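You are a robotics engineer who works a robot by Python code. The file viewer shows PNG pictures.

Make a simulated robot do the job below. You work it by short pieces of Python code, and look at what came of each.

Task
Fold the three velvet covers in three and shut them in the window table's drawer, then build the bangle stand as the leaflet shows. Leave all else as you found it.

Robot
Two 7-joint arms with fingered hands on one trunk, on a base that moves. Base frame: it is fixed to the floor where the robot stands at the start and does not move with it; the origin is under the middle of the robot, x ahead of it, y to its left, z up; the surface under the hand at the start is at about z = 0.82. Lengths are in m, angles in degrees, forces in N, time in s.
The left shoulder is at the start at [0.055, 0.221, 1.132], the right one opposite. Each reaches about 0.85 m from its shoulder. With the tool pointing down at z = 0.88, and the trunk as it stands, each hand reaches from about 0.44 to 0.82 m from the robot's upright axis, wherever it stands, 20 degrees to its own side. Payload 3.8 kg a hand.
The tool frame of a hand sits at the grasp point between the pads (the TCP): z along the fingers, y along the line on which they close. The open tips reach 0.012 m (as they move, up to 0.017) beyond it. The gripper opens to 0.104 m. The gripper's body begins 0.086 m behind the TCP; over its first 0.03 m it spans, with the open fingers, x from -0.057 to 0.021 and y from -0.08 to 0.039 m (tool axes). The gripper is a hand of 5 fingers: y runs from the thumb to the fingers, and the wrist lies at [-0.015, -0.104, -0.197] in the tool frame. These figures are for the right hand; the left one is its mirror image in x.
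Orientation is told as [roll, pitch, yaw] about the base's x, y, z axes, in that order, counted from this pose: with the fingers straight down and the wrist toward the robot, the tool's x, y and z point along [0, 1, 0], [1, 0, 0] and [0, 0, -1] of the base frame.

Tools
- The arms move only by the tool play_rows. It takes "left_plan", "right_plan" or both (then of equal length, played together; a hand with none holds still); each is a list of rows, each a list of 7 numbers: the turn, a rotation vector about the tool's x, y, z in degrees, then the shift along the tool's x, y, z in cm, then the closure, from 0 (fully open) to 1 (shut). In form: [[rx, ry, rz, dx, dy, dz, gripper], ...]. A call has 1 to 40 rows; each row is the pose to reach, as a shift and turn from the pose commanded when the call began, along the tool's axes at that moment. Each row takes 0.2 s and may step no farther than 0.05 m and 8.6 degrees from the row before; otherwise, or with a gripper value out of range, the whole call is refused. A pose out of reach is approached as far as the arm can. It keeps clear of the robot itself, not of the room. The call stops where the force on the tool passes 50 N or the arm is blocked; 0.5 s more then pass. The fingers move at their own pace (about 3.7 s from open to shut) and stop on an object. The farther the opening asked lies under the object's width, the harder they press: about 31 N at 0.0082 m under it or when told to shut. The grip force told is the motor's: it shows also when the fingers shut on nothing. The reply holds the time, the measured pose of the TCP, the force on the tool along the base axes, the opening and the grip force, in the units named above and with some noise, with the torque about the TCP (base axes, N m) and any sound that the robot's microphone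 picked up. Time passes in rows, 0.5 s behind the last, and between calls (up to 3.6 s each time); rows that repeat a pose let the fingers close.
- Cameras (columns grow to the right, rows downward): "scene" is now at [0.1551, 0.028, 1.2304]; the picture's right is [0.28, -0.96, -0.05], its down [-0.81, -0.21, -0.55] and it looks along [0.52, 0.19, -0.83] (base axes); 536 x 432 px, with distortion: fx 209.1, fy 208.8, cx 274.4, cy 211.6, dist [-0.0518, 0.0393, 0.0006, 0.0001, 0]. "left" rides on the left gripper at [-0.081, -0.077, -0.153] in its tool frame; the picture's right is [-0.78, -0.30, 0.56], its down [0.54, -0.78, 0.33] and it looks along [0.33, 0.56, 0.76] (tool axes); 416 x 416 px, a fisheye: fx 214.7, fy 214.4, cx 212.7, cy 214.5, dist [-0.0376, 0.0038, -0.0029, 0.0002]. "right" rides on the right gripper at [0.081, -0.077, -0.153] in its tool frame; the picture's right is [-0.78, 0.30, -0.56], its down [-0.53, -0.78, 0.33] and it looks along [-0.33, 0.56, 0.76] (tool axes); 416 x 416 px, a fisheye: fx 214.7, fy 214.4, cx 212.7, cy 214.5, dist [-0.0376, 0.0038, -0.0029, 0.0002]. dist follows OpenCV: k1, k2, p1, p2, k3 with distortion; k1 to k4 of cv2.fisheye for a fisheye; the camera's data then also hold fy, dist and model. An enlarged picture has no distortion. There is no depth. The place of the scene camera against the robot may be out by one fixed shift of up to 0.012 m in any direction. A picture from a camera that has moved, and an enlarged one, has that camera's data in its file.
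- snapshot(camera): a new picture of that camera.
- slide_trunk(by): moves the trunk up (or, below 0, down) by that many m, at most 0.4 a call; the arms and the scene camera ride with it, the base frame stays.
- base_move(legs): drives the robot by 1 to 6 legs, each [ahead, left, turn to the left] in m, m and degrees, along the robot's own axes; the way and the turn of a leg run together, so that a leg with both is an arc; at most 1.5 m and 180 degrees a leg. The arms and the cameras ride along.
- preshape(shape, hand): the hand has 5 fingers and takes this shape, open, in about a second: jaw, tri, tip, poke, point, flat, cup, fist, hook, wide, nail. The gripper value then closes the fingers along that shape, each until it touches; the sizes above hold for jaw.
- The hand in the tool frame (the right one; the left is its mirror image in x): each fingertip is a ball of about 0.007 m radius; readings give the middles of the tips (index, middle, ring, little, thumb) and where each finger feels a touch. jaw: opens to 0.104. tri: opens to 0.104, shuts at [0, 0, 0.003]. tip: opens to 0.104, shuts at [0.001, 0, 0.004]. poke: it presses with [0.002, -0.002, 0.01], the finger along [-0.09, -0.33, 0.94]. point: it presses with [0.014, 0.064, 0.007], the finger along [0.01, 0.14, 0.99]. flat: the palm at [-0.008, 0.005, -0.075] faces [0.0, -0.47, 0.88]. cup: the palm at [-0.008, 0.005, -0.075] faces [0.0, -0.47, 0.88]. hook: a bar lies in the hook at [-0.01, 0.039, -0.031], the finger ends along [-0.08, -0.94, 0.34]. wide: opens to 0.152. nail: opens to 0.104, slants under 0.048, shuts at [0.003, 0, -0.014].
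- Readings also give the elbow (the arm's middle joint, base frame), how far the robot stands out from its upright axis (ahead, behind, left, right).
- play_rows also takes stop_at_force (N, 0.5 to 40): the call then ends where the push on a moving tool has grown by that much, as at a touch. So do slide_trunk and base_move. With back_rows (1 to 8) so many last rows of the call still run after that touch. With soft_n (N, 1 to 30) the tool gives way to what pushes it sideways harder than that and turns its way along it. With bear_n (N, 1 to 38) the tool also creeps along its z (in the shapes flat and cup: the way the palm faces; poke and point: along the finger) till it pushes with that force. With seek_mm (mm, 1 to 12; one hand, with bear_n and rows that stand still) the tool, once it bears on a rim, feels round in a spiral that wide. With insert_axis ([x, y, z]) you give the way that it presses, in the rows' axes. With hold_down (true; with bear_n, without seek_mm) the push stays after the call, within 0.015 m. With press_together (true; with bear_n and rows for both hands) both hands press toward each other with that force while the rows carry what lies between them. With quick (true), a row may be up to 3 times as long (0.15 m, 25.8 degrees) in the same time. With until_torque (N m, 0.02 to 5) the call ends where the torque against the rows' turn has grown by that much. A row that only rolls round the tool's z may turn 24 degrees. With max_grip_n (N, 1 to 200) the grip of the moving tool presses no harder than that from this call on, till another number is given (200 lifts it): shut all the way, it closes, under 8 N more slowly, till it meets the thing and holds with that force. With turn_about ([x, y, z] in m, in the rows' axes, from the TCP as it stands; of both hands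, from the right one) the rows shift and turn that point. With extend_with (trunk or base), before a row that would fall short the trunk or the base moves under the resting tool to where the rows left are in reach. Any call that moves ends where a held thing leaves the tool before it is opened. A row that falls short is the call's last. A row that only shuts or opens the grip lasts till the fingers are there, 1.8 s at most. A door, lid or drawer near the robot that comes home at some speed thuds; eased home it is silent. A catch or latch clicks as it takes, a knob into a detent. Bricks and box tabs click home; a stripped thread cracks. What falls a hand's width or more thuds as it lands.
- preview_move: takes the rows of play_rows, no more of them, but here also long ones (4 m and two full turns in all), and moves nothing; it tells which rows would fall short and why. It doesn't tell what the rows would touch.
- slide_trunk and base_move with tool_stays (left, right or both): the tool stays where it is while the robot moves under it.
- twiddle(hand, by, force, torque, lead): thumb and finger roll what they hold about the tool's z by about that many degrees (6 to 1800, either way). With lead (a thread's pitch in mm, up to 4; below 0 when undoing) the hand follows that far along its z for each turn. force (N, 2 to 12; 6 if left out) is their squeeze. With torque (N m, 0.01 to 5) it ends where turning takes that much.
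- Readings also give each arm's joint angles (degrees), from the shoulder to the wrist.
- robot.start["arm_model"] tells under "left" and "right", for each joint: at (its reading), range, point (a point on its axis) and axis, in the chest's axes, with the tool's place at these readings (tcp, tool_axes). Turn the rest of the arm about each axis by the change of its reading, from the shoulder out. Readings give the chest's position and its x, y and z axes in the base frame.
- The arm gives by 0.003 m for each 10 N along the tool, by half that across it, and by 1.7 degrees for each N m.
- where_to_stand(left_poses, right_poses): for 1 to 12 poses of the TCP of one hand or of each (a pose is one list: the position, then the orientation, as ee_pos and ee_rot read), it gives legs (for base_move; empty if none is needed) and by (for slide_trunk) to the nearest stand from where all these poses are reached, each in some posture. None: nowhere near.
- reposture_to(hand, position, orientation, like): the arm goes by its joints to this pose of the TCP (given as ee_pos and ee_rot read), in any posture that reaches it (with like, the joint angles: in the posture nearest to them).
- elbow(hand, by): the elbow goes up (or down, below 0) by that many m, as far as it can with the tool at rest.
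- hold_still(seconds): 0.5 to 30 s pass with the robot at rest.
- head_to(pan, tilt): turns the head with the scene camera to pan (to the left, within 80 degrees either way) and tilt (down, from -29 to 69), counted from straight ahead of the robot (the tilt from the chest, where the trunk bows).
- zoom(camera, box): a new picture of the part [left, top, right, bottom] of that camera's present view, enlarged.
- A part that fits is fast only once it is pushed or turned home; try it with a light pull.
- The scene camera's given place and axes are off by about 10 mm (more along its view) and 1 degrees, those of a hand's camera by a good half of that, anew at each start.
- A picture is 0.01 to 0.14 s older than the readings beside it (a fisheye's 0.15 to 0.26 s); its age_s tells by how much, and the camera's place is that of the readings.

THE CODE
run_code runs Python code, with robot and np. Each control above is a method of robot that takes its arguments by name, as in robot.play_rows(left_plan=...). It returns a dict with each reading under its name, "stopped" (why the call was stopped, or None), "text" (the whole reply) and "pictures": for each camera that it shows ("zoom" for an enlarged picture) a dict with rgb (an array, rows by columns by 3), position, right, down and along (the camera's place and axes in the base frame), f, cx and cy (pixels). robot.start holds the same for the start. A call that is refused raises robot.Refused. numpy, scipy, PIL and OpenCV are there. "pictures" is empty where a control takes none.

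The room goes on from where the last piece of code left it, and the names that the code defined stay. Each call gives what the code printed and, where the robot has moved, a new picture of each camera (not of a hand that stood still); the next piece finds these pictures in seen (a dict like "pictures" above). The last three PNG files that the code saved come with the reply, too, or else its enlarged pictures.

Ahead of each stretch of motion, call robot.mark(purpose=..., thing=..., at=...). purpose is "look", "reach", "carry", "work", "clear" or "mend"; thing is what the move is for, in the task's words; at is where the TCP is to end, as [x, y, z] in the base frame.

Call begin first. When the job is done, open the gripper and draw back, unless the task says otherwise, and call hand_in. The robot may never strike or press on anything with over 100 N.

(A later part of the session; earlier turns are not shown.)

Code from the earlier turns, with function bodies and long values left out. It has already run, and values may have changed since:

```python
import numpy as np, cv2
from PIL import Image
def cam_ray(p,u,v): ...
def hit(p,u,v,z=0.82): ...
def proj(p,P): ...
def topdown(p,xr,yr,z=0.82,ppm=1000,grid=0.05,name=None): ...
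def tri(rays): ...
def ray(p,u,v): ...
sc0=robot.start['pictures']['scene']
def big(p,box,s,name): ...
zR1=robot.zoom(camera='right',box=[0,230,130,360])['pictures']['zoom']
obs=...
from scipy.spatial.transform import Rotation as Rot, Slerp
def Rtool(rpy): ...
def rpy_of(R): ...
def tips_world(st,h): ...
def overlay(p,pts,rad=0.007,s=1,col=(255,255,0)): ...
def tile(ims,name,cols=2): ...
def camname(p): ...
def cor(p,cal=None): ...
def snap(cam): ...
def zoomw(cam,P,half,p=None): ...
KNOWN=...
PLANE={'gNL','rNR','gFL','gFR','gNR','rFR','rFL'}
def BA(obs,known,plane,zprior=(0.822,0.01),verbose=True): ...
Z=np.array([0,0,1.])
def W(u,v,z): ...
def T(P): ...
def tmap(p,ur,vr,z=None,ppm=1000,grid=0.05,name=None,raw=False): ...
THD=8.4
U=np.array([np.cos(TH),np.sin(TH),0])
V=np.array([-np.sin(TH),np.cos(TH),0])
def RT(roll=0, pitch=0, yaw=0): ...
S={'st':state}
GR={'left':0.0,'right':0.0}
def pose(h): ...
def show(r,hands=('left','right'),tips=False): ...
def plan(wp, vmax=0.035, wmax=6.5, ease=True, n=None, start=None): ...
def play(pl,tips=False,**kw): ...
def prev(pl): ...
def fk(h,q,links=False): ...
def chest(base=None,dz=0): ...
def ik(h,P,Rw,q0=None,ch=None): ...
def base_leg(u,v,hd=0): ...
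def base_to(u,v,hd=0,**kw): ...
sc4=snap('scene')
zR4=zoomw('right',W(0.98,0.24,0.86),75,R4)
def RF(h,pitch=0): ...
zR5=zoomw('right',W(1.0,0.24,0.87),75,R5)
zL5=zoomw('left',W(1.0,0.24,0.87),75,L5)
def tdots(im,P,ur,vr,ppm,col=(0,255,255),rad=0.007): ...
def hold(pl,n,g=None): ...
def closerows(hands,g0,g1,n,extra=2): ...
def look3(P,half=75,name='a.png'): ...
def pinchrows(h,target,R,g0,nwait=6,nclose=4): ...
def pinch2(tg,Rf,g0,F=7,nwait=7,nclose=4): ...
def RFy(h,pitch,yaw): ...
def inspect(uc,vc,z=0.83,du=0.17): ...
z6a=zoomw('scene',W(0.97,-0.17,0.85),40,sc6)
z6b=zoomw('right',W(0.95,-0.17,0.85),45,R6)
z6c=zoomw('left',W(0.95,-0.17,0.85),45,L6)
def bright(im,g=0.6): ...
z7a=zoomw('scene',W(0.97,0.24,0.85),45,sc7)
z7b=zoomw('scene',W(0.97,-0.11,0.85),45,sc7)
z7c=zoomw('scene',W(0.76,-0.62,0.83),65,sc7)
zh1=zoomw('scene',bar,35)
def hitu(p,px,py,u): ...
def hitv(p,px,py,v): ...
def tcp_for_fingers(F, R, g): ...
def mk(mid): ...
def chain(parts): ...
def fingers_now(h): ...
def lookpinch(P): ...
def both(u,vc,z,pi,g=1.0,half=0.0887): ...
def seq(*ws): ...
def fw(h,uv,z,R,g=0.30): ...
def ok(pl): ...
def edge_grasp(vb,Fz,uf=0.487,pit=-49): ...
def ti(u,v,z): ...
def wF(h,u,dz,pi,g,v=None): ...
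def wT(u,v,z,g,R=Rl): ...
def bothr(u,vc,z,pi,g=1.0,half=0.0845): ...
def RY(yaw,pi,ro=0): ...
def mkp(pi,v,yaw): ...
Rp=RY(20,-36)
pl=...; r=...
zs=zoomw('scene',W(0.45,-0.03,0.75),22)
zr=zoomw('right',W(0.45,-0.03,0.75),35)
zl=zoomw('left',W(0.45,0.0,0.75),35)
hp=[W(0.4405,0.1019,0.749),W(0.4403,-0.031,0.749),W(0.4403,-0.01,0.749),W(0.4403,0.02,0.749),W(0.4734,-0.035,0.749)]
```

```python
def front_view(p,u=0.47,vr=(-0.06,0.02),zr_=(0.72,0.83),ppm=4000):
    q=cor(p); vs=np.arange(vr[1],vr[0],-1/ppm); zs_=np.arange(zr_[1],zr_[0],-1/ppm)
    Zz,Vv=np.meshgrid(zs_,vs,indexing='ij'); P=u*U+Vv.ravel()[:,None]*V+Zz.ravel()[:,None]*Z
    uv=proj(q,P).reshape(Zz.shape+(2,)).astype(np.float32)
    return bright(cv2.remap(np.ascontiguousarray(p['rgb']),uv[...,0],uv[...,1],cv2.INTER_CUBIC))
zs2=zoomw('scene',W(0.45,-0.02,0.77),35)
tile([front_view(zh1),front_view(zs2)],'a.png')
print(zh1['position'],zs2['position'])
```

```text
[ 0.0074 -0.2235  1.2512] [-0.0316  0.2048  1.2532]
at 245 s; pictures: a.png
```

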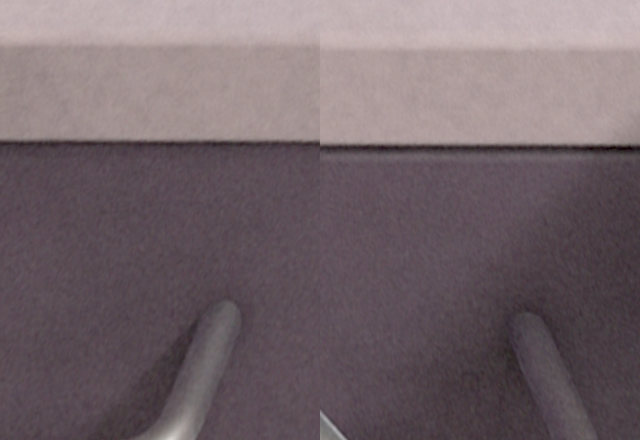

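```python
p0,R0_=pose('right')
pl=plan({'right':[(p0+0.008*U,R0_,1.0)]},n=5,ease=False)
r=play(pl,stop_at_force=16,tips=True)
zs2=zoomw('scene',W(0.45,-0.02,0.77),35)
tile([front_view(zh1),front_view(zs2)],'a.png')
```

```text
t 246.1 stopped: None
  right uvz [ 0.4573 -0.108   0.7579] rpy [  3.  -43.1   3.6] F [-26.4, -0.4, 2.4] w 0.0 g 3.5 q [52.1, 59.1, -80.4, 87.3, -56.8, -34.0, 132.8]
    tips [[0.0064, 0.0029, 0.0041], [-0.0116, -0.0034, 0.0007], [-0.0265, -0.0003, -0.002], [-0.0429, 0.0059, -0.0127], [0.0006, -0.0077, 0.0016]]
  > right_touch: [-, [-0.0129, 0.0347, -0.0254], [-0.0287, 0.0188, -0.0069], -, -]
  > right joints allow a turn about the tool's z of: [270.0, -40.0]
at 246 s; pictures: scene, a.png
```

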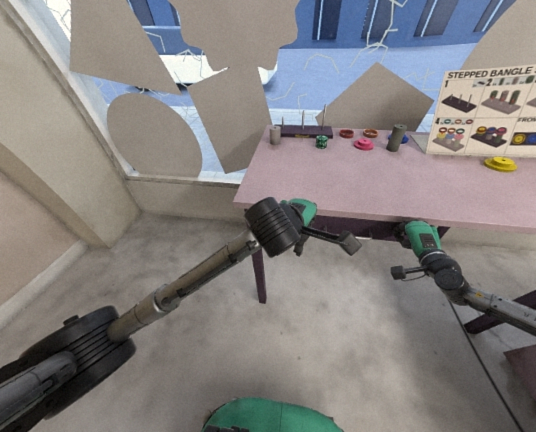

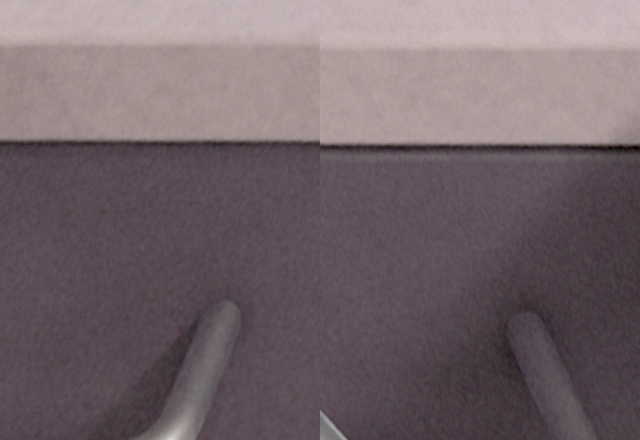

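```python
p0,R0_=pose('right')
pl=plan({'right':[(p0-0.012*U-0.002*Z,R0_,1.0),(p0-0.010*U-0.02*Z,R0_,1.0)]},n=4,ease=False)
r=play(pl)
p0,R0_=pose('right')
pl=plan({'right':[(W(0.469,-0.108,0.738),R0_,1.0)]},n=8,ease=False)
r=play(pl,stop_at_force=22,tips=True)
zs2=zoomw('scene',W(0.45,-0.02,0.77),35)
tile([front_view(zh1),front_view(zs2)],'a.png')
```

```text
t 247.2 stopped: None
  right uvz [ 0.4553 -0.1096  0.7379] rpy [  3.1 -42.2   3.6] F [-7.7, -0.4, 2.3] w 0.0 g 3.3 q [50.4, 57.8, -80.0, 84.8, -59.7, -33.7, 135.4]
  > right_touch: [-, [-0.0118, 0.0196, -0.0018], [-0.0307, 0.0211, -0.006], -, -]
  > right joints allow a turn about the tool's z of: [280.0, -40.0]
t 249.3 stopped: None
  right uvz [ 0.4612 -0.1098  0.7394] rpy [  2.7 -42.7   3.4] F [-26.4, -4.5, 6.1] w 0.0 g 2.9 q [50.6, 56.4, -79.5, 83.0, -59.8, -33.5, 135.2]
    tips [[0.0061, 0.0008, 0.0033], [-0.0098, -0.0057, -0.0013], [-0.0269, -0.0022, -0.0023], [-0.0429, 0.0059, -0.0127], [0.0012, -0.0086, 0.0017]]
  > right_touch: [-, [-0.0117, 0.0157, -0.0026], [-0.0297, 0.0185, -0.0073], -, -]
  > right joints allow a turn about the tool's z of: [270.0, -40.0]
at 249 s; pictures: scene, right, a.png
```

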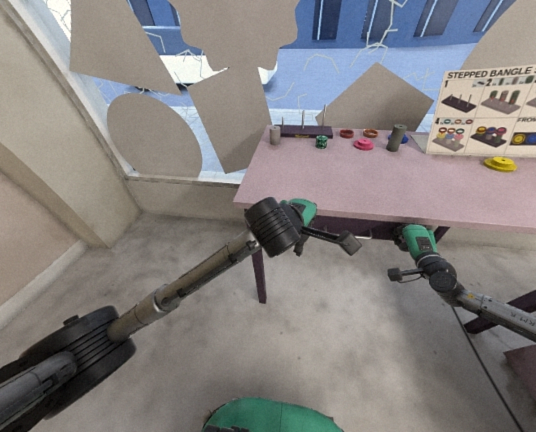

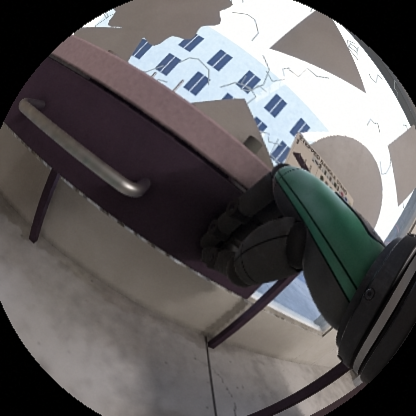

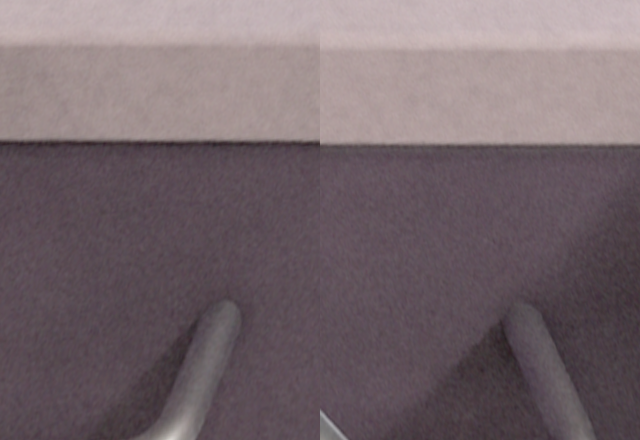

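```python
def grid_img(z,s=2,g=0.8,box=None):
    im=bright(np.ascontiguousarray(z['rgb']),g); l,t=0,0
    if box: l,t,r_,b=box; im=im[t:b,l:r_]
    im=cv2.resize(np.ascontiguousarray(im),None,fx=s,fy=s,interpolation=cv2.INTER_CUBIC)
    return im
tile([grid_img(z7a,1),grid_img(z7b,1),grid_img(z7c,1),grid_img(z6a,1)],'a.png')
tile([grid_img(zL5,3,box=(260,60,416,320)),grid_img(zR5,3,box=(0,170,200,360)),],'b.png')
Image.fromarray(grid_img(zR4,3,box=(60,200,320,416))).save('c.png')
```

```text
at 249 s; pictures: a.png, b.png, c.png
```

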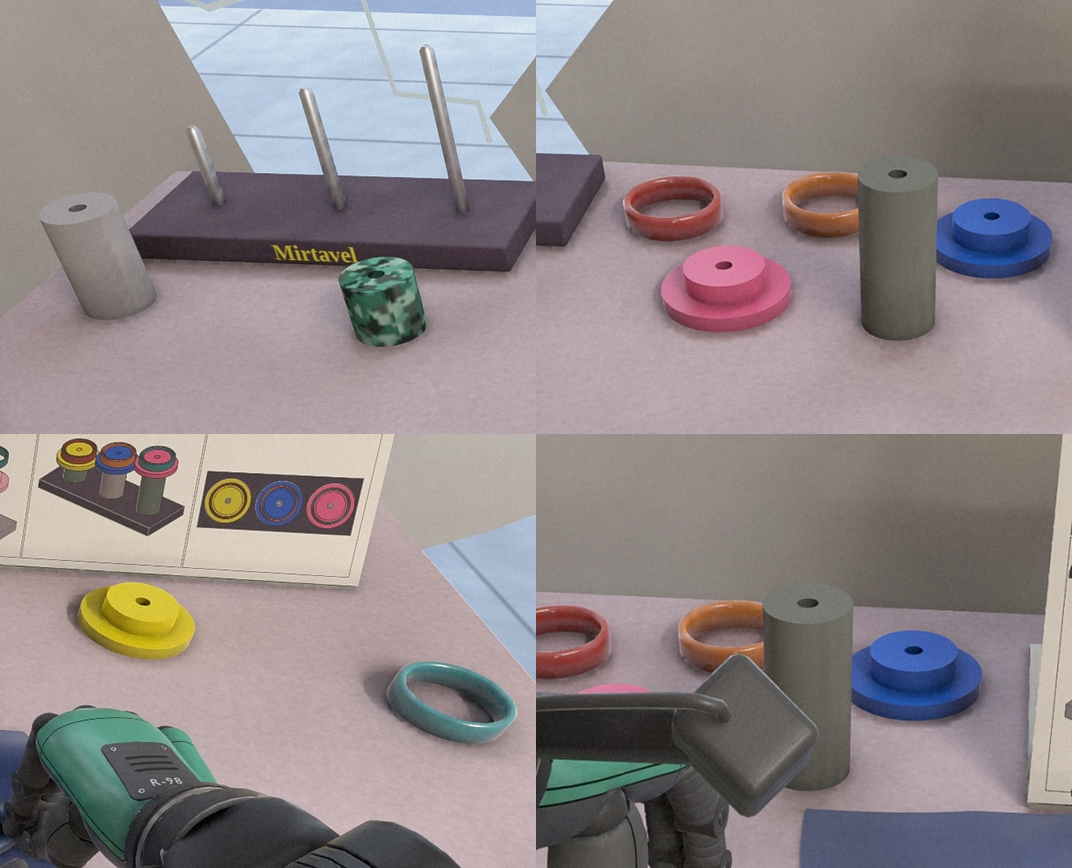

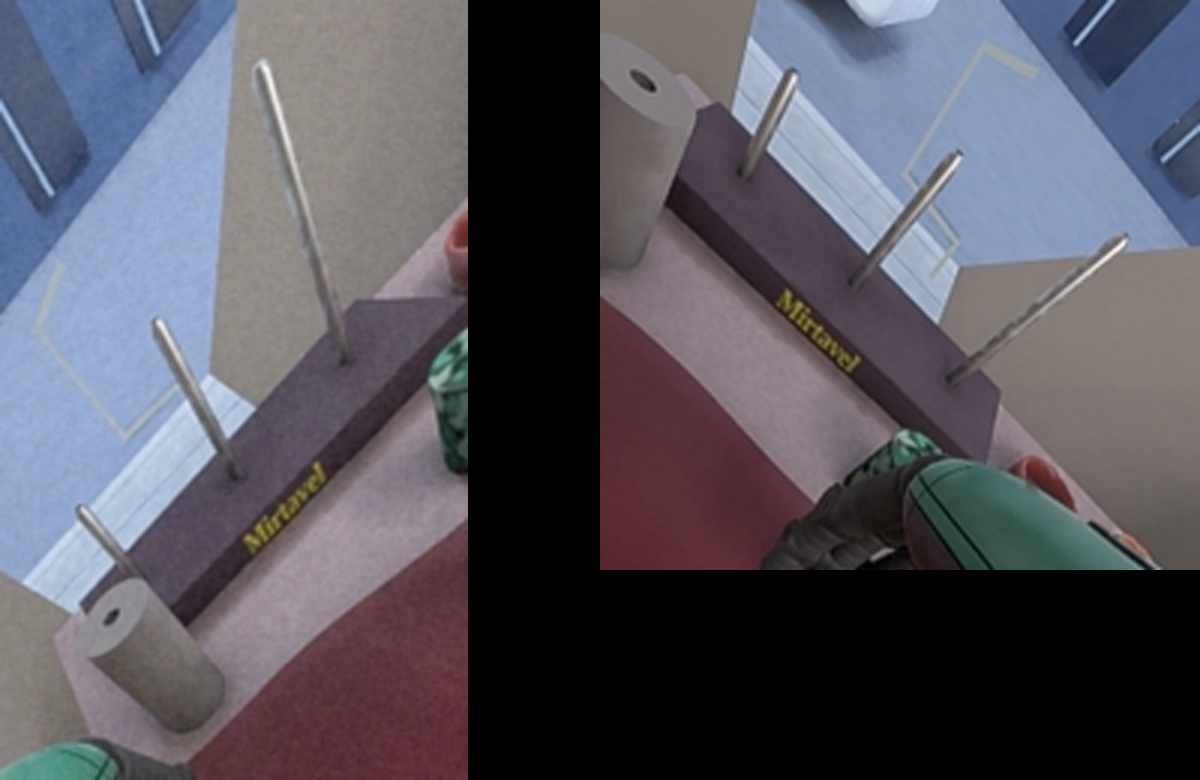

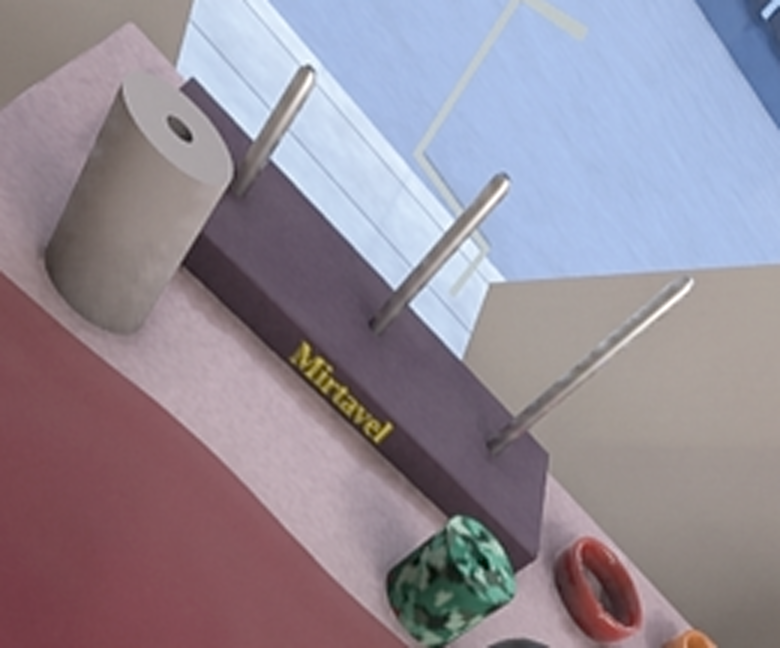

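```python
def bx(x,y,s,l,t): return ((x+0.5)/s-0.5+l,(y+0.5)/s-0.5+t)
o2={
'pin1':[(z7a,193,128),(zL5,*bx(83,508,3,260,60)),(zR5,*bx(792-600,72,3,0,170)),(zR4,*bx(309,69,3,60,200))],
'pin2':[(z7a,305,90),(zL5,*bx(159,321,3,260,60)),(zR5,*bx(958-600,154,3,0,170)),(zR4,*bx(504,177,3,60,200))],
'pin3':[(z7a,427,47),(zL5,*bx(262,63,3,260,60)),(zR5,*bx(1125-600,238,3,0,170)),(zR4,*bx(689,281,3,60,200))],
'foot1':[(z7a,219,204),(zR5,*bx(746-600,174,3,0,170)),(zR4,*bx(243,191,3,60,200))],
'foot2':[(z7a,339,207),(zL5,*bx(236,473,3,260,60)),(zR5,*bx(856-600,283,3,0,170)),(zR4,*bx(377,327,3,60,200))],
'foot3':[(z7a,463,210),(zL5,*bx(343,360,3,260,60)),(zR5,*bx(954-600,379,3,0,170)),(zR4,*bx(494,449,3,60,200))],
'taupe':[(z7a,78,208),(zL5,*bx(113,615,3,260,60)),(zR5,*bx(644-600,81,3,0,170)),(zR4,*bx(180,129,3,60,200))],
'tall':[(z7b,898-536,174),(z6a,272,169),(z6b,252,616-434),(z6c,713-536,594-434),(zc0:=None)] [:4],
'blue':[(z7b,991-536,216),(z6a,378,216),(z6b,302,740-434),(z6c,822-536,572-434)],
'pink':[(z7b,724-536,265),(z6b,82,592-434)],
}
allobs=dict(obs); allobs.update(o2)
pts=BA(allobs,KNOWN,PLANE,verbose=True)
for k in o2: print(k,T(pts[k]))
zt=T(pts['pink'])[2]
print('yellow',T(hit(cor(z7c),143,602-434,zt)),'mal',T(hit(cor(z7a),376,274,0.821+0.045)))
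for nm,z,px in [('red',z7b,(673-536,197)),('orange',z7b,(829-536,193)),('teal',z7c,(455,692-434))]: print(nm,T(hit(cor(z),*px,0.838)))
```

```text
cost 18.77030497492553 z 0.8217495278536963
scene [0.2728 0.4634 0.1899] [0.0159 0.0053 0.0033]
left [-0.6973 -0.2146  0.0694] [-0.0009  0.0028  0.0073]
right [ 0.0808 -0.2423  0.1835] [-0.0001  0.0076  0.0073]
gNL [0.4741 0.1768 0.8215] [0.0009 0.0009]
rNR [0.466  0.2006 0.8216] [0.0001 0.0001]
gFL [0.8331 0.2231 0.8219] [0.0013 0.001  0.0004]
gFR [ 0.8696 -0.0378  0.8218] [0.0018 0.003  0.0034]
gNR [ 0.5097 -0.0836  0.8218] [0.0002 0.0002]
rFR [0.8271 0.2411 0.822 ] [0.0006 0.0006]
rFL [0.7951 0.5034 0.8216] [0.001 0.001]
hL [0.4217 0.1655 0.7479] [0.0011 0.0015 0.0021]
hR [0.4414 0.0334 0.7477] [0.0004 0.0004]
hLroot [0.4539 0.1752 0.7468] [0.0007 0.0007]
pin1 [0.9547 0.4539 0.901 ] [0.0022 0.0022 0.005  0.001 ]
pin2 [0.9719 0.3602 0.93  ] [0.0012 0.0014 0.0039 0.0016]
pin3 [0.9912 0.2658 0.9593] [0.001  0.0015 0.0036 0.0033]
foot1 [0.9498 0.451  0.8468] [0.0021 0.0041 0.0024]
foot2 [0.9714 0.3608 0.8451] [0.0019 0.0021 0.0035 0.0026]
foot3 [0.9921 0.2676 0.8433] [0.0009 0.0021 0.0036 0.0043]
taupe [0.8329 0.4548 0.8951] [0.0017 0.0008 0.0029 0.0009]
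tall [ 0.9075 -0.0483  0.9241] [0.0004 0.0005 0.0004 0.0002]
blue [ 1.0196 -0.0828  0.8479] [0.0002 0.0002 0.0002 0.0003]
pink [0.9021 0.0672 0.8526] [0.0004 0.0004]
pin1 [1.0108 0.3095 0.901 ]
pin2 [1.0141 0.2143 0.93  ]
pin3 [1.0194 0.1182 0.9593]
foot1 [1.0055 0.3074 0.8468]
foot2 [1.0137 0.215  0.8451]
foot3 [1.0206 0.1198 0.8433]
taupe [0.8904 0.3282 0.8951]
tall [ 0.8907 -0.1803  0.9241]
blue [ 0.9966 -0.2309  0.8479]
pink [ 0.9022 -0.0653  0.8526]
yellow [ 0.7848 -0.5235  0.8526] mal [0.8779 0.1216 0.866 ]
red [1.0217 0.0029 0.838 ]
orange [ 1.0396 -0.1098  0.838 ]
teal [ 0.7197 -0.7233  0.838 ]
at 249 s; pictures: none, as the robot has not moved
```

```python
qn={'left':[60,10,-30,60,25,-70,15],'right':[60,10,-30,60,25,-70,15]}
for ub in (0.25,0.28):
  for dz in (0,0.06,0.12):
    ch=chest((ub,0.0,0),dz); out=[]
    for u,v,z in [(1.02,-0.15,1.045),(1.02,-0.15,0.92),(1.04,-0.2,0.83),(1.02,-0.02,0.83),(1.02,-0.02,1.045)]:
        q,e,er,el=ik('right',W(u,v,z),RT(0,0,10),q0=qn['right'],ch=ch); out.append((int(q[3]),int(q[5]),round(e)))
    print(ub,dz,out)
def P6(u,v,z,R): return list(W(u,v,z))+list(rpy_of(R))
rr=robot.where_to_stand(right_poses=[P6(1.02,0.118,1.045,RT(0,0,10)),P6(1.02,0.118,0.92,RT(0,0,10)),P6(0.89,-0.18,0.9,RT(0,0,0)),P6(1.04,-0.11,0.83,RT(0,0,0)),P6(1.0,-0.23,0.84,RT(0,0,0))])
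print(rr['text'])
print(S['st']['trunk travel left (down, up)'],S['st']['chest position'],S['st']['robot x, y, heading'])
```

```text
0.25 0 [(11, -67, 1), (26, -62, 0), (10, -44, 11), (10, -43, 13), (11, -62, 10)]
0.25 0.06 [(23, -67, 0), (17, -53, 0), (10, -36, 19), (10, -36, 21), (11, -58, 7)]
0.25 0.12 [(26, -62, 0), (11, -43, 5), (10, -29, 33), (10, -28, 36), (11, -53, 7)]
0.28 0 [(44, -81, 0), (49, -71, 0), (28, -55, 0), (23, -53, 0), (23, -72, 0)]
0.28 0.06 [(48, -77, 0), (47, -64, 0), (11, -41, 3), (11, -40, 5), (32, -71, 0)]
0.28 0.12 [(49, -72, 0), (40, -56, 0), (10, -33, 14), (10, -32, 17), (34, -67, 0)]
legs: [[0.45, -0.075, 0.0], [0.0, 0.0, 30.0]]
by: -0.1
[-0.213, 0.243] [-0.1878, 0.1635, 1.1399] [-0.2022, 0.1614, 8.6]
at 249 s; pictures: scene
```

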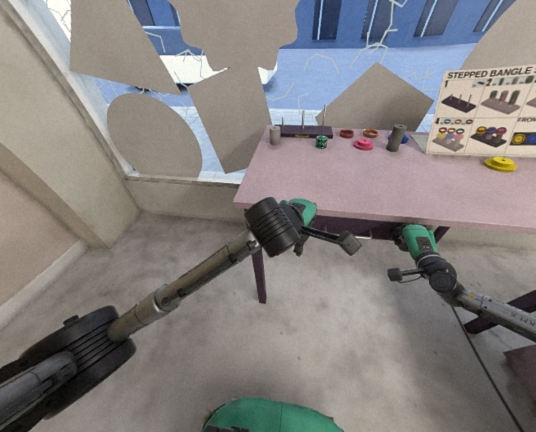

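```python
X,e=tri([ray(cor(zR1),232,322),ray(cor(sc0),355,372)]); print('knee right end',X,e)
X,e=tri([ray(cor(zR1),289,193),ray(cor(sc0),352,368)]); print('wheel R clip',X,e)
X,e=tri([ray(cor(zR1),135,167),ray(cor(sc0),228,327)]); print('wheel L clip',X,e)
X,e=tri([ray(cor(zR1),219,186),ray(cor(sc0),290,328)]); print('front seam',X,e)
ims=[]
for z in (0.15,0.3):
    ims.append(topdown(cor(sc0),(-0.05,0.35),(-0.4,0.4),z=z,ppm=650)); ims.append(topdown(cor(zR1),(-0.05,0.35),(-0.4,0.4),z=z,ppm=650))
tile(ims,'a.png')
Image.fromarray(bright(tmap(sc4,(0.35,0.7),(0.2,0.55),z=0,ppm=1500,grid=0.05))).save('b.png')
```

```text
knee right end [ 0.1624 -0.1579  0.4527] [0.04094886744191255, 0.04094886744191258]
wheel R clip [ 0.1792 -0.2495  0.0296] [0.05217735493597177, 0.05217735493597181]
wheel L clip [0.1798 0.2529 0.0645] [0.05091451925947189, 0.0509145192594719]
front seam [0.2371 0.0081 0.2182] [0.000606514356789167, 0.0006065143567891675]
at 249 s; pictures: a.png, b.png
```

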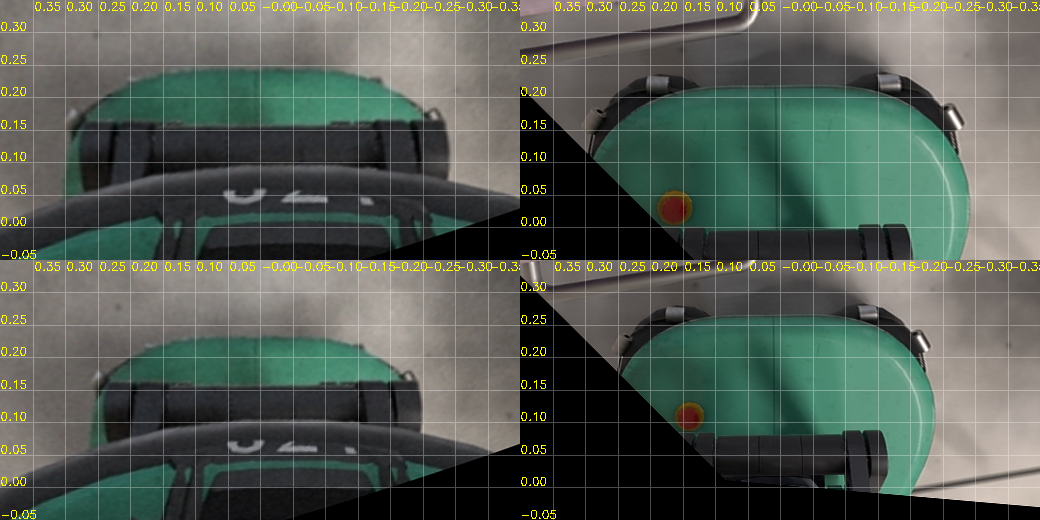

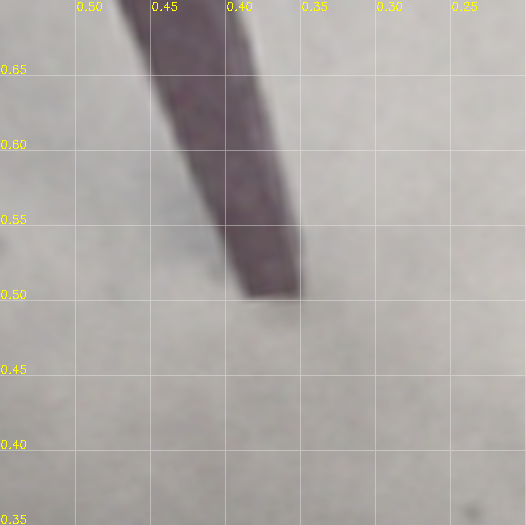

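```python
BASE=(0.305,0.085,27); ch=chest(BASE)
Ssh=T(ch[0]+ch[1]@np.array([0.0397,-0.221,0])); print(Ssh)
items={'mal':(0.878,0.122,0.85),'taupe':(0.89,0.328,0.875),'tall':(0.891,-0.18,0.90),'pink':(0.902,-0.065,0.842),'blue':(0.997,-0.231,0.842),'yel':(0.785,-0.524,0.842),'red':(1.022,0.003,0.833),'or':(1.04,-0.11,0.833),'teal':(0.72,-0.723,0.833),
'p1hi':(1.009,0.309,0.95),'p1lo':(1.009,0.309,0.872),'p2hi':(1.014,0.214,1.0),'p2lo':(1.014,0.214,0.9),'p3hi':(1.02,0.119,1.06),'p3lo':(1.02,0.119,0.92)}
for k,(u,v,z) in items.items():
    b=np.degrees(np.arctan2(v-Ssh[1],u-Ssh[0]))
    q,e,er,el=ik('right',W(u,v,z),RT(0,0,b+5),q0=[55,25,-35,70,30,-70,20],ch=ch); print(k,round(b),q.round(0),round(e,1),el)
print(ik('left',W(0.80,0.52,0.88),RT(0,0,-35),q0=[55,25,-35,70,30,-70,20],ch=ch))
```

```text
[ 0.4533 -0.0875  1.1339]
mal 26 [ 31.  45. -24. 116.  34. -79.  31.] 0.0 [ 0.6386 -0.2154  0.9454]
taupe 44 [ 59.  16. -41.  83.  33. -77.  17.] 0.0 [ 0.6899 -0.0381  0.9674]
tall -12 [   8.   26.   38.  123.   21. -100.   11.] 0.0 [ 0.5392 -0.2076  0.8802]
pink 3 [  5.  32.  18. 121.  24. -86.  19.] 0.0 [ 0.5387 -0.2264  0.8898]
blue -15 [ 14.  40.  28.  93.  26. -79.  15.] 0.0 [ 0.5837 -0.2457  0.9238]
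yel -53 [ -0.  28.  79.  97.  14. -85.   3.] 0.0 [ 0.4984 -0.2462  0.8911]
red 9 [ 37.  47. -18.  89.  36. -70.  25.] 0.0 [ 0.6568 -0.2183  0.9675]
or -2 [ 28.  52.  -4.  86.  37. -69.  24.] 0.0 [ 0.6358 -0.2514  0.9725]
teal -67 [-21.  54.  92.  45.  27. -62.   3.] 0.0 [ 0.5035 -0.3477  1.0074]
p1hi 36 [ 77.  11. -36.  53.  35. -74.   8.] 0.0 [0.719  0.0051 1.0502]
p1lo 36 [ 71.  11. -37.  52.  33. -66.   8.] 0.0 [0.7084 0.0006 1.0184]
p2hi 28 [ 74.  24. -31.  72.  37. -86.  14.] 0.0 [ 0.7308 -0.0621  1.0415]
p2lo 28 [ 63.  25. -33.  72.  35. -76.  15.] 0.0 [ 0.7127 -0.077   0.9968]
p3hi 20 [ 75.  33. -26.  79.  39. -95.  16.] 0.0 [ 0.7358 -0.1124  1.0576]
p3lo 20 [ 57.  36. -26.  84.  37. -81.  19.] 0.0 [ 0.7047 -0.1418  0.9922]
(array([ 62.0603,  22.377 , -26.807 ,  65.6205,  63.666 , -83.5185, -45.2032]), np.float64(0.0015565700269424142), np.float64(0.0012911552901418827), array([0.4184, 0.5016, 0.991 ]))
at 249 s; pictures: none, as the robot has not moved
```

```python
p0,R0_=pose('right'); pl_,Rl_=pose('left')
robot.mark(purpose='clear',thing="window table's drawer",at=W(0.351,-0.038,0.90).tolist())
wp={'right':[(p0-0.055*U+0.012*Z,R0_,0.9),(W(0.375,-0.08,0.845),RT(0,-18,4),0.6),(W(0.351,-0.038,0.90),RT(0,0,4),0.33)],
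    'left':[(W(0.335,0.20,0.872),RT(-4,-10,-18),0.3),(W(0.40,0.28,0.866),RT(-2,-5,-40),0.3),(W(0.455,0.352,0.86),RT(0,0,-62),0.3)]}
pl=plan(wp)
if ok(pl):
    r=play(pl); print(r['right_elbow'],r['left_elbow'])
    robot.mark(purpose='reach',thing='short green sleeve of the bangle stand',at=W(0.878,0.122,0.85).tolist())
    r=show(robot.slide_trunk(by=0.05)); print(r['chest position'],r['chest axes'],r['right_elbow'],r['stands out'])
    r=show(robot.preshape(shape='tri',hand='right'),['right'],True)
```

```text
preview 11 rows: every row is in reach
t 252.5 stopped: None
  right uvz [ 0.3621 -0.0388  0.8978] rpy [0.5 0.9 4.8] F [0.0, 0.3, -0.4] w 0.0696 g 0.1 q [87.7, 67.2, -83.8, 115.3, 57.6, -62.6, 50.6]
  left uvz [0.4583 0.3515 0.8576] rpy [ -0.    0.1 -62.1] F [-0.3, 0.0, -0.1] w 0.0731 g 0.0 q [62.4, 27.6, -36.2, 67.3, 71.5, -77.1, -43.8]
  > left joints allow a turn about the tool's z of: [40.0, -170.0]
  > right joints allow a turn about the tool's z of: [140.0, -190.0]
[0.0639, -0.2829, 1.11] [0.0297, 0.5411, 0.995]
t 253.7 stopped: None
  left uvz [0.4586 0.352  0.9056] rpy [ -0.2   0.2 -62.1] F [-0.7, 0.0, 0.1] w 0.0731 g 0.1 q [58.7, 20.0, -26.3, 60.3, 62.3, -81.0, -49.2]
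  right uvz [ 0.3622 -0.0392  0.9467] rpy [0.2 0.8 4.7] F [-0.1, 0.4, -0.1] w 0.0696 g 0.1 q [55.5, 58.7, -49.8, 111.5, 50.1, -72.7, 41.0]
[-0.1991, 0.1613, 1.1918] [[0.9838, 0.1493, -0.0996], [-0.15, 0.9887, 0.0001], [0.0985, 0.0148, 0.995]] [0.0491, -0.265, 1.0921] [0.7, 0.38, 0.38, 0.54]
t 254.6 stopped: None
  right uvz [ 0.3617 -0.0394  0.9481] rpy [0.2 0.7 4.7] F [0.2, 0.3, -0.3] w 0.0973 g 0.0 q [55.6, 58.9, -49.9, 111.7, 50.2, -72.7, 41.1]
    tips [[0.0094, 0.0579, 0.0034], [-0.009, 0.0595, 0.0044], [-0.0251, -0.0058, -0.0515], [-0.0365, -0.0088, -0.0572], [0.0008, -0.0588, 0.0017]]
at 255 s; pictures: scene, right, left
```

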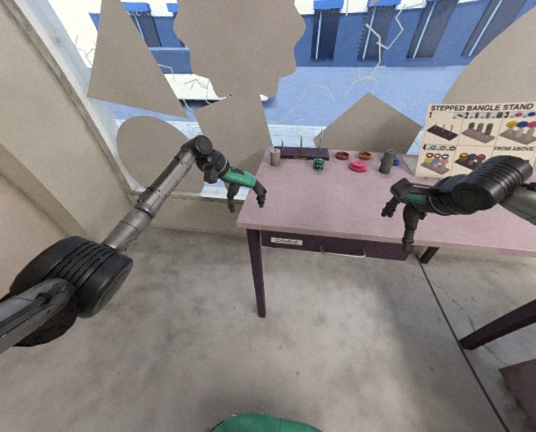

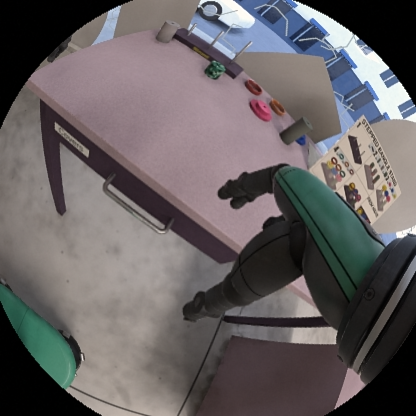

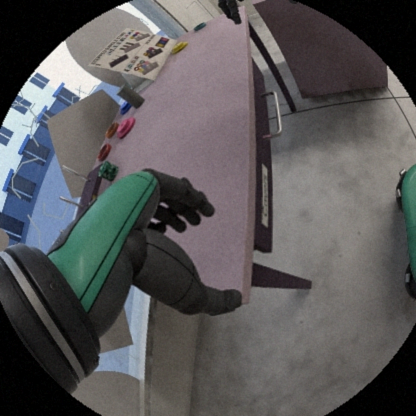

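```python
import inspect
GR['right']=0.0
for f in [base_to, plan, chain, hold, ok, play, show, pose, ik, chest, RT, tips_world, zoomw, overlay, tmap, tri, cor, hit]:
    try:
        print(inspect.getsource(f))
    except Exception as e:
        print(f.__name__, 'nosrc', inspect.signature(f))
print(S['st'].keys())
p=snap('scene')
from PIL import Image
Image.fromarray(p['rgb']).resize((1072,864),Image.LANCZOS).save('sc.png')
```

```text
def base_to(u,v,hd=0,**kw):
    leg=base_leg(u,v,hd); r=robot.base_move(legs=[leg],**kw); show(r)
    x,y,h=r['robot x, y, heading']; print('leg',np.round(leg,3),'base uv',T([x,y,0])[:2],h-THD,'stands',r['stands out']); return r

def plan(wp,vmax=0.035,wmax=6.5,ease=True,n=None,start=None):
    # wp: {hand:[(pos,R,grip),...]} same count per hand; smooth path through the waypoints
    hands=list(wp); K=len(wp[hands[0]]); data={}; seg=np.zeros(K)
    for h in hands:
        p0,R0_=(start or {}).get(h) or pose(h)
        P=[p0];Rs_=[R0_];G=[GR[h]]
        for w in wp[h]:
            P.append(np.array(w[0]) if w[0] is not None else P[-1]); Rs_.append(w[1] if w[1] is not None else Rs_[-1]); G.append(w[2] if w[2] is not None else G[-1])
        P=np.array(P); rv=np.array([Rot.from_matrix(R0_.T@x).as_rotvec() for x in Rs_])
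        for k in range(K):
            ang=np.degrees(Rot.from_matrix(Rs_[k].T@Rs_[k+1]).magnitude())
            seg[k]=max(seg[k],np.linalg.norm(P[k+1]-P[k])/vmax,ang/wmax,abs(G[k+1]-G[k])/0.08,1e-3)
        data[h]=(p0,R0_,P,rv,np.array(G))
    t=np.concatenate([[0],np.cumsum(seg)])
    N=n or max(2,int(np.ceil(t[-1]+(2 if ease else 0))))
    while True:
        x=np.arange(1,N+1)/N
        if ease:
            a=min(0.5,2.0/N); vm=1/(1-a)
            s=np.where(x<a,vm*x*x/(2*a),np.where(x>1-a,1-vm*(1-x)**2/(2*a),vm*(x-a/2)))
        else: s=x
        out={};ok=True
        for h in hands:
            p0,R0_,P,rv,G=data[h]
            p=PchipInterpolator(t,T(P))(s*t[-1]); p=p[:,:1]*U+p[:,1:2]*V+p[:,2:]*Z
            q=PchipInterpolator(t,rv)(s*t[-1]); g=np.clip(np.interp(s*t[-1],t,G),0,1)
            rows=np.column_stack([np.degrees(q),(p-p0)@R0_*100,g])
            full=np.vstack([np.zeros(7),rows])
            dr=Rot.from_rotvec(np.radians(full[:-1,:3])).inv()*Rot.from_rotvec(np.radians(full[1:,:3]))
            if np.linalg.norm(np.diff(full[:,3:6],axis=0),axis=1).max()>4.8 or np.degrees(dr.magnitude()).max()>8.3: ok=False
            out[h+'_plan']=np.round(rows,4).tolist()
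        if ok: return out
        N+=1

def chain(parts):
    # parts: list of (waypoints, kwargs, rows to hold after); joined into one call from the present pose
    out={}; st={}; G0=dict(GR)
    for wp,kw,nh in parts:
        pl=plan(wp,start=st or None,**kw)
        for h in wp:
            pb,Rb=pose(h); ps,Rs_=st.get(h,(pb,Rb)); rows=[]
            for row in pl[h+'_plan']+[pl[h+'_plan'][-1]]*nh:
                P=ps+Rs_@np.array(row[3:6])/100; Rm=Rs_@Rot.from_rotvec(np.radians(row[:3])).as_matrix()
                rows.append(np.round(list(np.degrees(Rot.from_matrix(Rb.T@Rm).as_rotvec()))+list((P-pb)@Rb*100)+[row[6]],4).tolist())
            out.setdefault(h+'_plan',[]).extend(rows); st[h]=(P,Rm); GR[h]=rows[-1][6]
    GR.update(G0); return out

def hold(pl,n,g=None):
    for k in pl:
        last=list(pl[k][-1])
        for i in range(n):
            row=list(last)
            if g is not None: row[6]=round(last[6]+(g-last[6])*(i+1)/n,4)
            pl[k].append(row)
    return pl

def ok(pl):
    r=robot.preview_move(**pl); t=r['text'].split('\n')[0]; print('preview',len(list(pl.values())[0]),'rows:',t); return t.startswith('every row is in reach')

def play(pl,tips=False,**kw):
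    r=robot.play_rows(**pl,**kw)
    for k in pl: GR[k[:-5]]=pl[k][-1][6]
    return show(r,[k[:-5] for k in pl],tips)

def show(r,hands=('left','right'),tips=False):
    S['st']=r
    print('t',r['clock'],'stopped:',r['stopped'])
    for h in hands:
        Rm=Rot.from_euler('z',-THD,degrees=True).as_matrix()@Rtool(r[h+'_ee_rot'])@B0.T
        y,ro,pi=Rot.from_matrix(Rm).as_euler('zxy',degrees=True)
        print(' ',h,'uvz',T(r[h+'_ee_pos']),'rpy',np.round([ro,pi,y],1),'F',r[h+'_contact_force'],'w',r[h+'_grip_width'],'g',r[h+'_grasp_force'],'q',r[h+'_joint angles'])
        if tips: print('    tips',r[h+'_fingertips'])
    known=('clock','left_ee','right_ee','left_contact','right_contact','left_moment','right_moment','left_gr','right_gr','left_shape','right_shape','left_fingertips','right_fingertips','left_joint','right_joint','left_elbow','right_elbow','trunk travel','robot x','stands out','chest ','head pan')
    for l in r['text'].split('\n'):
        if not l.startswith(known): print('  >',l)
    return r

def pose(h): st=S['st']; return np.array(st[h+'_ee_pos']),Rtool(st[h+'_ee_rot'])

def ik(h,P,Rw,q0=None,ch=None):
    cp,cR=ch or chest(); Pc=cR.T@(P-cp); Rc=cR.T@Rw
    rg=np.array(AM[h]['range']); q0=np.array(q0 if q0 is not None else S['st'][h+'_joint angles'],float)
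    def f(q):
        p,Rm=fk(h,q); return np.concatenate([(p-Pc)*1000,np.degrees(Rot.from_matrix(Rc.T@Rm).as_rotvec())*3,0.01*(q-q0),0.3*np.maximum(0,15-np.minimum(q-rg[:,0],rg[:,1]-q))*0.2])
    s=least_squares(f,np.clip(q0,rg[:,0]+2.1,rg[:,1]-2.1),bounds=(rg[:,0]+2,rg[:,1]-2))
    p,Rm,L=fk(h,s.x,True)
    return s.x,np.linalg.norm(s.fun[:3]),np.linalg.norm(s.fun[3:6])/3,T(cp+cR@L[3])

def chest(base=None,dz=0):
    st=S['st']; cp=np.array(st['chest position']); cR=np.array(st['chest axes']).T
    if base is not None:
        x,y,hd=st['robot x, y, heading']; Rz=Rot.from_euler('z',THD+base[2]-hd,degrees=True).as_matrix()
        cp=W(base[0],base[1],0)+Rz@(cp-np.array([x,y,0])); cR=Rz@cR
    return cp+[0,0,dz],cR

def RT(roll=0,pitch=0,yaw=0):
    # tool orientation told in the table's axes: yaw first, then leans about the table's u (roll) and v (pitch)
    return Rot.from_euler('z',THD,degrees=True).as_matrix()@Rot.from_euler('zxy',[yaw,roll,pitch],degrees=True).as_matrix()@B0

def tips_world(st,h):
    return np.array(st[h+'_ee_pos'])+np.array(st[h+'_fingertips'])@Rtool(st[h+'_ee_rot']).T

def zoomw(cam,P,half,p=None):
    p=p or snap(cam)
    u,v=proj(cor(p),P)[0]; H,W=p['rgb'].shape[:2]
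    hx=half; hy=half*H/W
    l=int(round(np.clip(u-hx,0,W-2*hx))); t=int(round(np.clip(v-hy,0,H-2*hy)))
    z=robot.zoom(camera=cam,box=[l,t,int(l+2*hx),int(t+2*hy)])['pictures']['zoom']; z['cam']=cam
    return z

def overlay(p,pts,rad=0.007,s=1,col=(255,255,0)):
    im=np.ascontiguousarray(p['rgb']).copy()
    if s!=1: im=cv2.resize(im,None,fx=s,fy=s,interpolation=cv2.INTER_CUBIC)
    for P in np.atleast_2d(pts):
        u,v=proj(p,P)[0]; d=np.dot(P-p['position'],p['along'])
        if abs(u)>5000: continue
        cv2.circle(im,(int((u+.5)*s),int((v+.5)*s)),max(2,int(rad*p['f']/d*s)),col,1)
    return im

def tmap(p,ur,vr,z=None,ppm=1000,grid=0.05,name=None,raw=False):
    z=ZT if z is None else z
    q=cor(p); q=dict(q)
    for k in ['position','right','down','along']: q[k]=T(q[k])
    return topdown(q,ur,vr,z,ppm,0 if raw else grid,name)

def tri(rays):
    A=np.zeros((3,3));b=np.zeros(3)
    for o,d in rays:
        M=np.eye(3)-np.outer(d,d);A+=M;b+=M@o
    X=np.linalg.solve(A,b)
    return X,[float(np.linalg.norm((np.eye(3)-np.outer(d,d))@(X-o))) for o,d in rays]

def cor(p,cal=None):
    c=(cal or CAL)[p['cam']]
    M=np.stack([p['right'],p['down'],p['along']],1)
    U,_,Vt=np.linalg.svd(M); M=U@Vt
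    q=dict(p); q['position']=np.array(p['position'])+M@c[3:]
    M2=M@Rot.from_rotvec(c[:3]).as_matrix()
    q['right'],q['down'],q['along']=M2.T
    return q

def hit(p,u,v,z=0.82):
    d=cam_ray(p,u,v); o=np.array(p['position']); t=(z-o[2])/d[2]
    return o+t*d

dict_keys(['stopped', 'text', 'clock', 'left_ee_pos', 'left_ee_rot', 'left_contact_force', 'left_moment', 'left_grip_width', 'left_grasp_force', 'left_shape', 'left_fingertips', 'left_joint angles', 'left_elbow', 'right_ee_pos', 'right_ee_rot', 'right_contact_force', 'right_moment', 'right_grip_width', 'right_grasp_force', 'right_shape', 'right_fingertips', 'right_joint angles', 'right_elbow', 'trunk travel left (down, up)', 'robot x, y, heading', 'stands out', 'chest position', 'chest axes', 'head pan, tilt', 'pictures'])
at 257 s; pictures: sc.png
```

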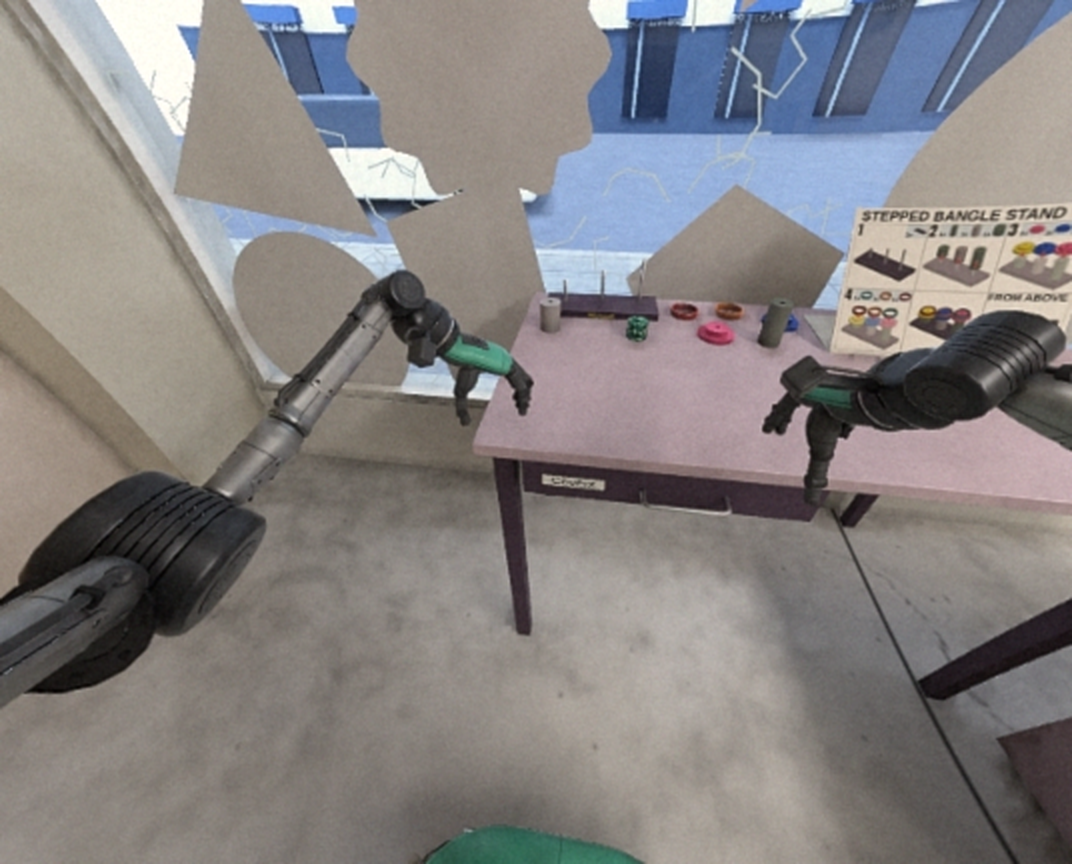

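```python
z=robot.zoom(camera='scene',box=[410,95,536,190])['pictures']['zoom']
Image.fromarray(z['rgb']).resize((1260,950),Image.LANCZOS).save('lf.png')
z2=robot.zoom(camera='scene',box=[255,120,415,190])['pictures']['zoom']
print(z2['rgb'].shape)
Image.fromarray(z2['rgb']).resize((z2['rgb'].shape[1]*2,z2['rgb'].shape[0]*2),Image.LANCZOS).save('parts.png')
leg=base_leg(0.305,0.085,27); print(leg)
st=S['st']; x,y,hd=st['robot x, y, heading']; print(T([x,y,0]),hd-THD, st['stands out'], st['chest position'], st['chest axes'], st['trunk travel left (down, up)'])
# hands after the drive
for h in ['left','right']:
    P=np.array(st[h+'_ee_pos'])-np.array([x,y,0]); E=np.array(st[h+'_elbow'])-np.array([x,y,0])
    Rz=Rot.from_euler('z',27+THD-hd,degrees=True).as_matrix()
    print(h,T(W(0.305,0.085,0)+Rz@P),T(W(0.305,0.085,0)+Rz@E))
```

```text
(434, 536, 3)
[0.44733163864441816, -0.21638690042265846, 26.799999999999997]
[-0.1763  0.1892  0.    ] 0.1999999999999993 [0.7, 0.38, 0.38, 0.54] [-0.1996, 0.1614, 1.1917] [[0.9838, 0.1494, -0.0992], [-0.1501, 0.9887, 0.0], [0.0981, 0.0149, 0.9951]] [-0.263, 0.193]
left [0.7981 0.5164 0.9072] [0.4144 0.4877 1.0419]
right [0.8882 0.1236 0.9481] [ 0.6777 -0.2405  1.0929]
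at 260 s; pictures: lf.png, parts.png
```

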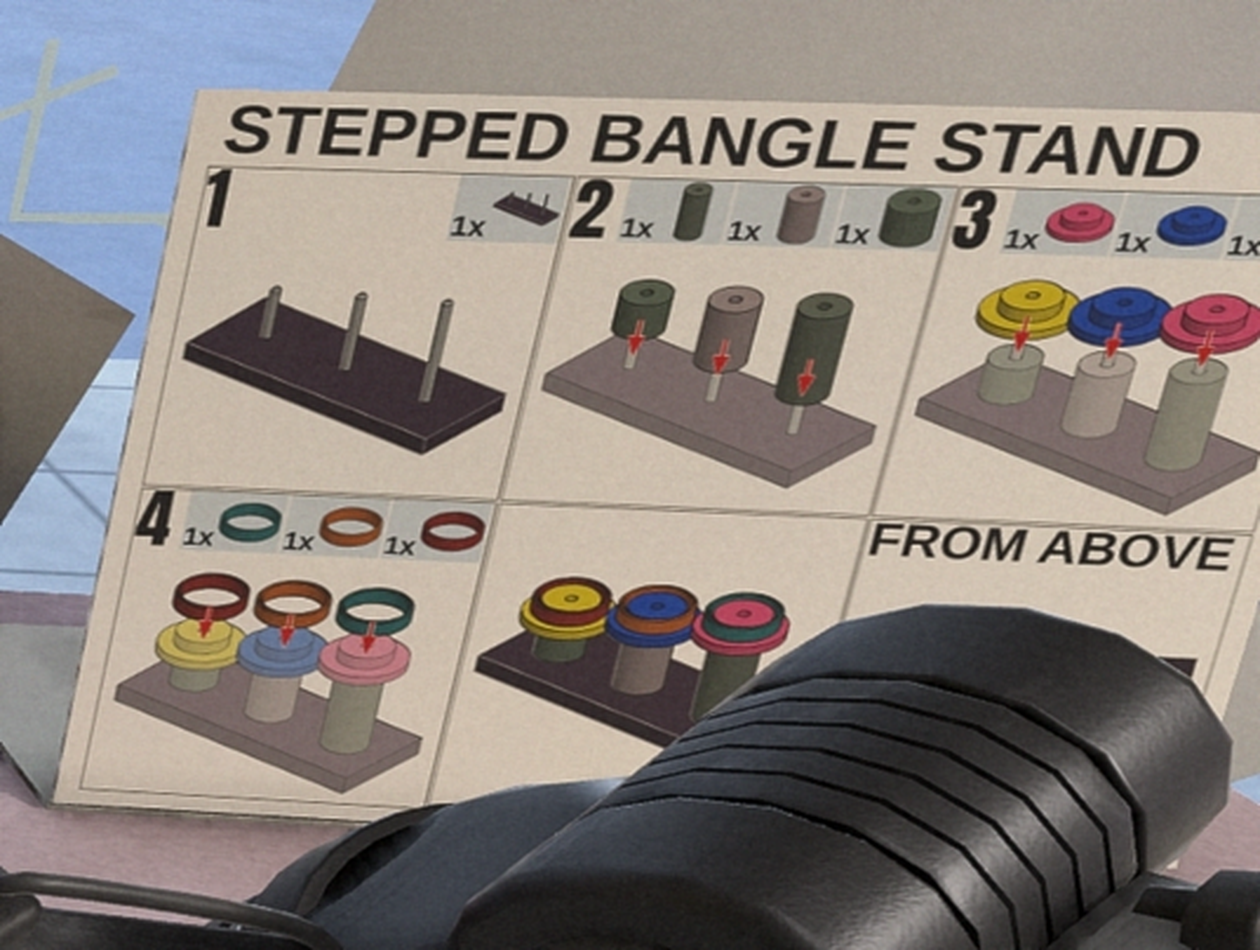

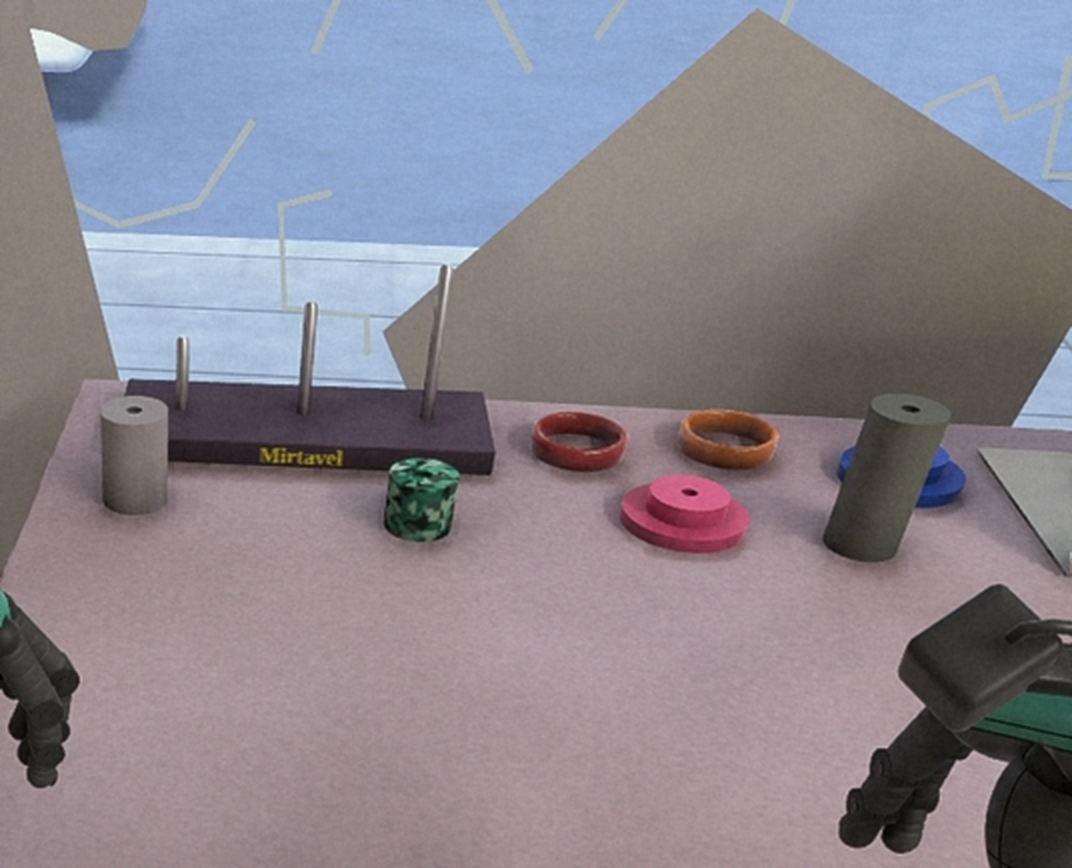

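```python
robot.mark(purpose='reach',thing='short green sleeve of the bangle stand',at=W(0.878,0.122,0.85).tolist())
r=base_to(0.305,0.085,27)
```

```text
t 269.7 stopped: stopped in leg 1: the robot was blocked (trunk on something outside, right, 0.74 m up); the commanded pose is now the measured one
  left uvz [0.7388 0.4749 0.9076] rpy [ -0.2  -0.1 -40.2] F [-0.6, 0.3, 0.1] w 0.0731 g 0.0 q [58.7, 20.1, -26.3, 60.6, 62.4, -81.1, -49.0]
  right uvz [0.795  0.0755 0.9485] rpy [-0.   0.8 26.6] F [-0.2, 0.0, -0.5] w 0.0966 g 0.1 q [55.7, 58.9, -49.9, 111.7, 50.3, -72.7, 41.1]
  > the trunk leant on something, up to 46 N
  > stops so far: 1
  > stopped in leg 1: the robot was blocked (trunk on something outside, right, 0.74 m up); the commanded pose is now the measured one
leg [ 0.447 -0.216 26.8  ] base uv [0.2109 0.0905] 21.9 stands [0.7, 0.36, 0.38, 0.54]
at 270 s; pictures: scene, right, left
```

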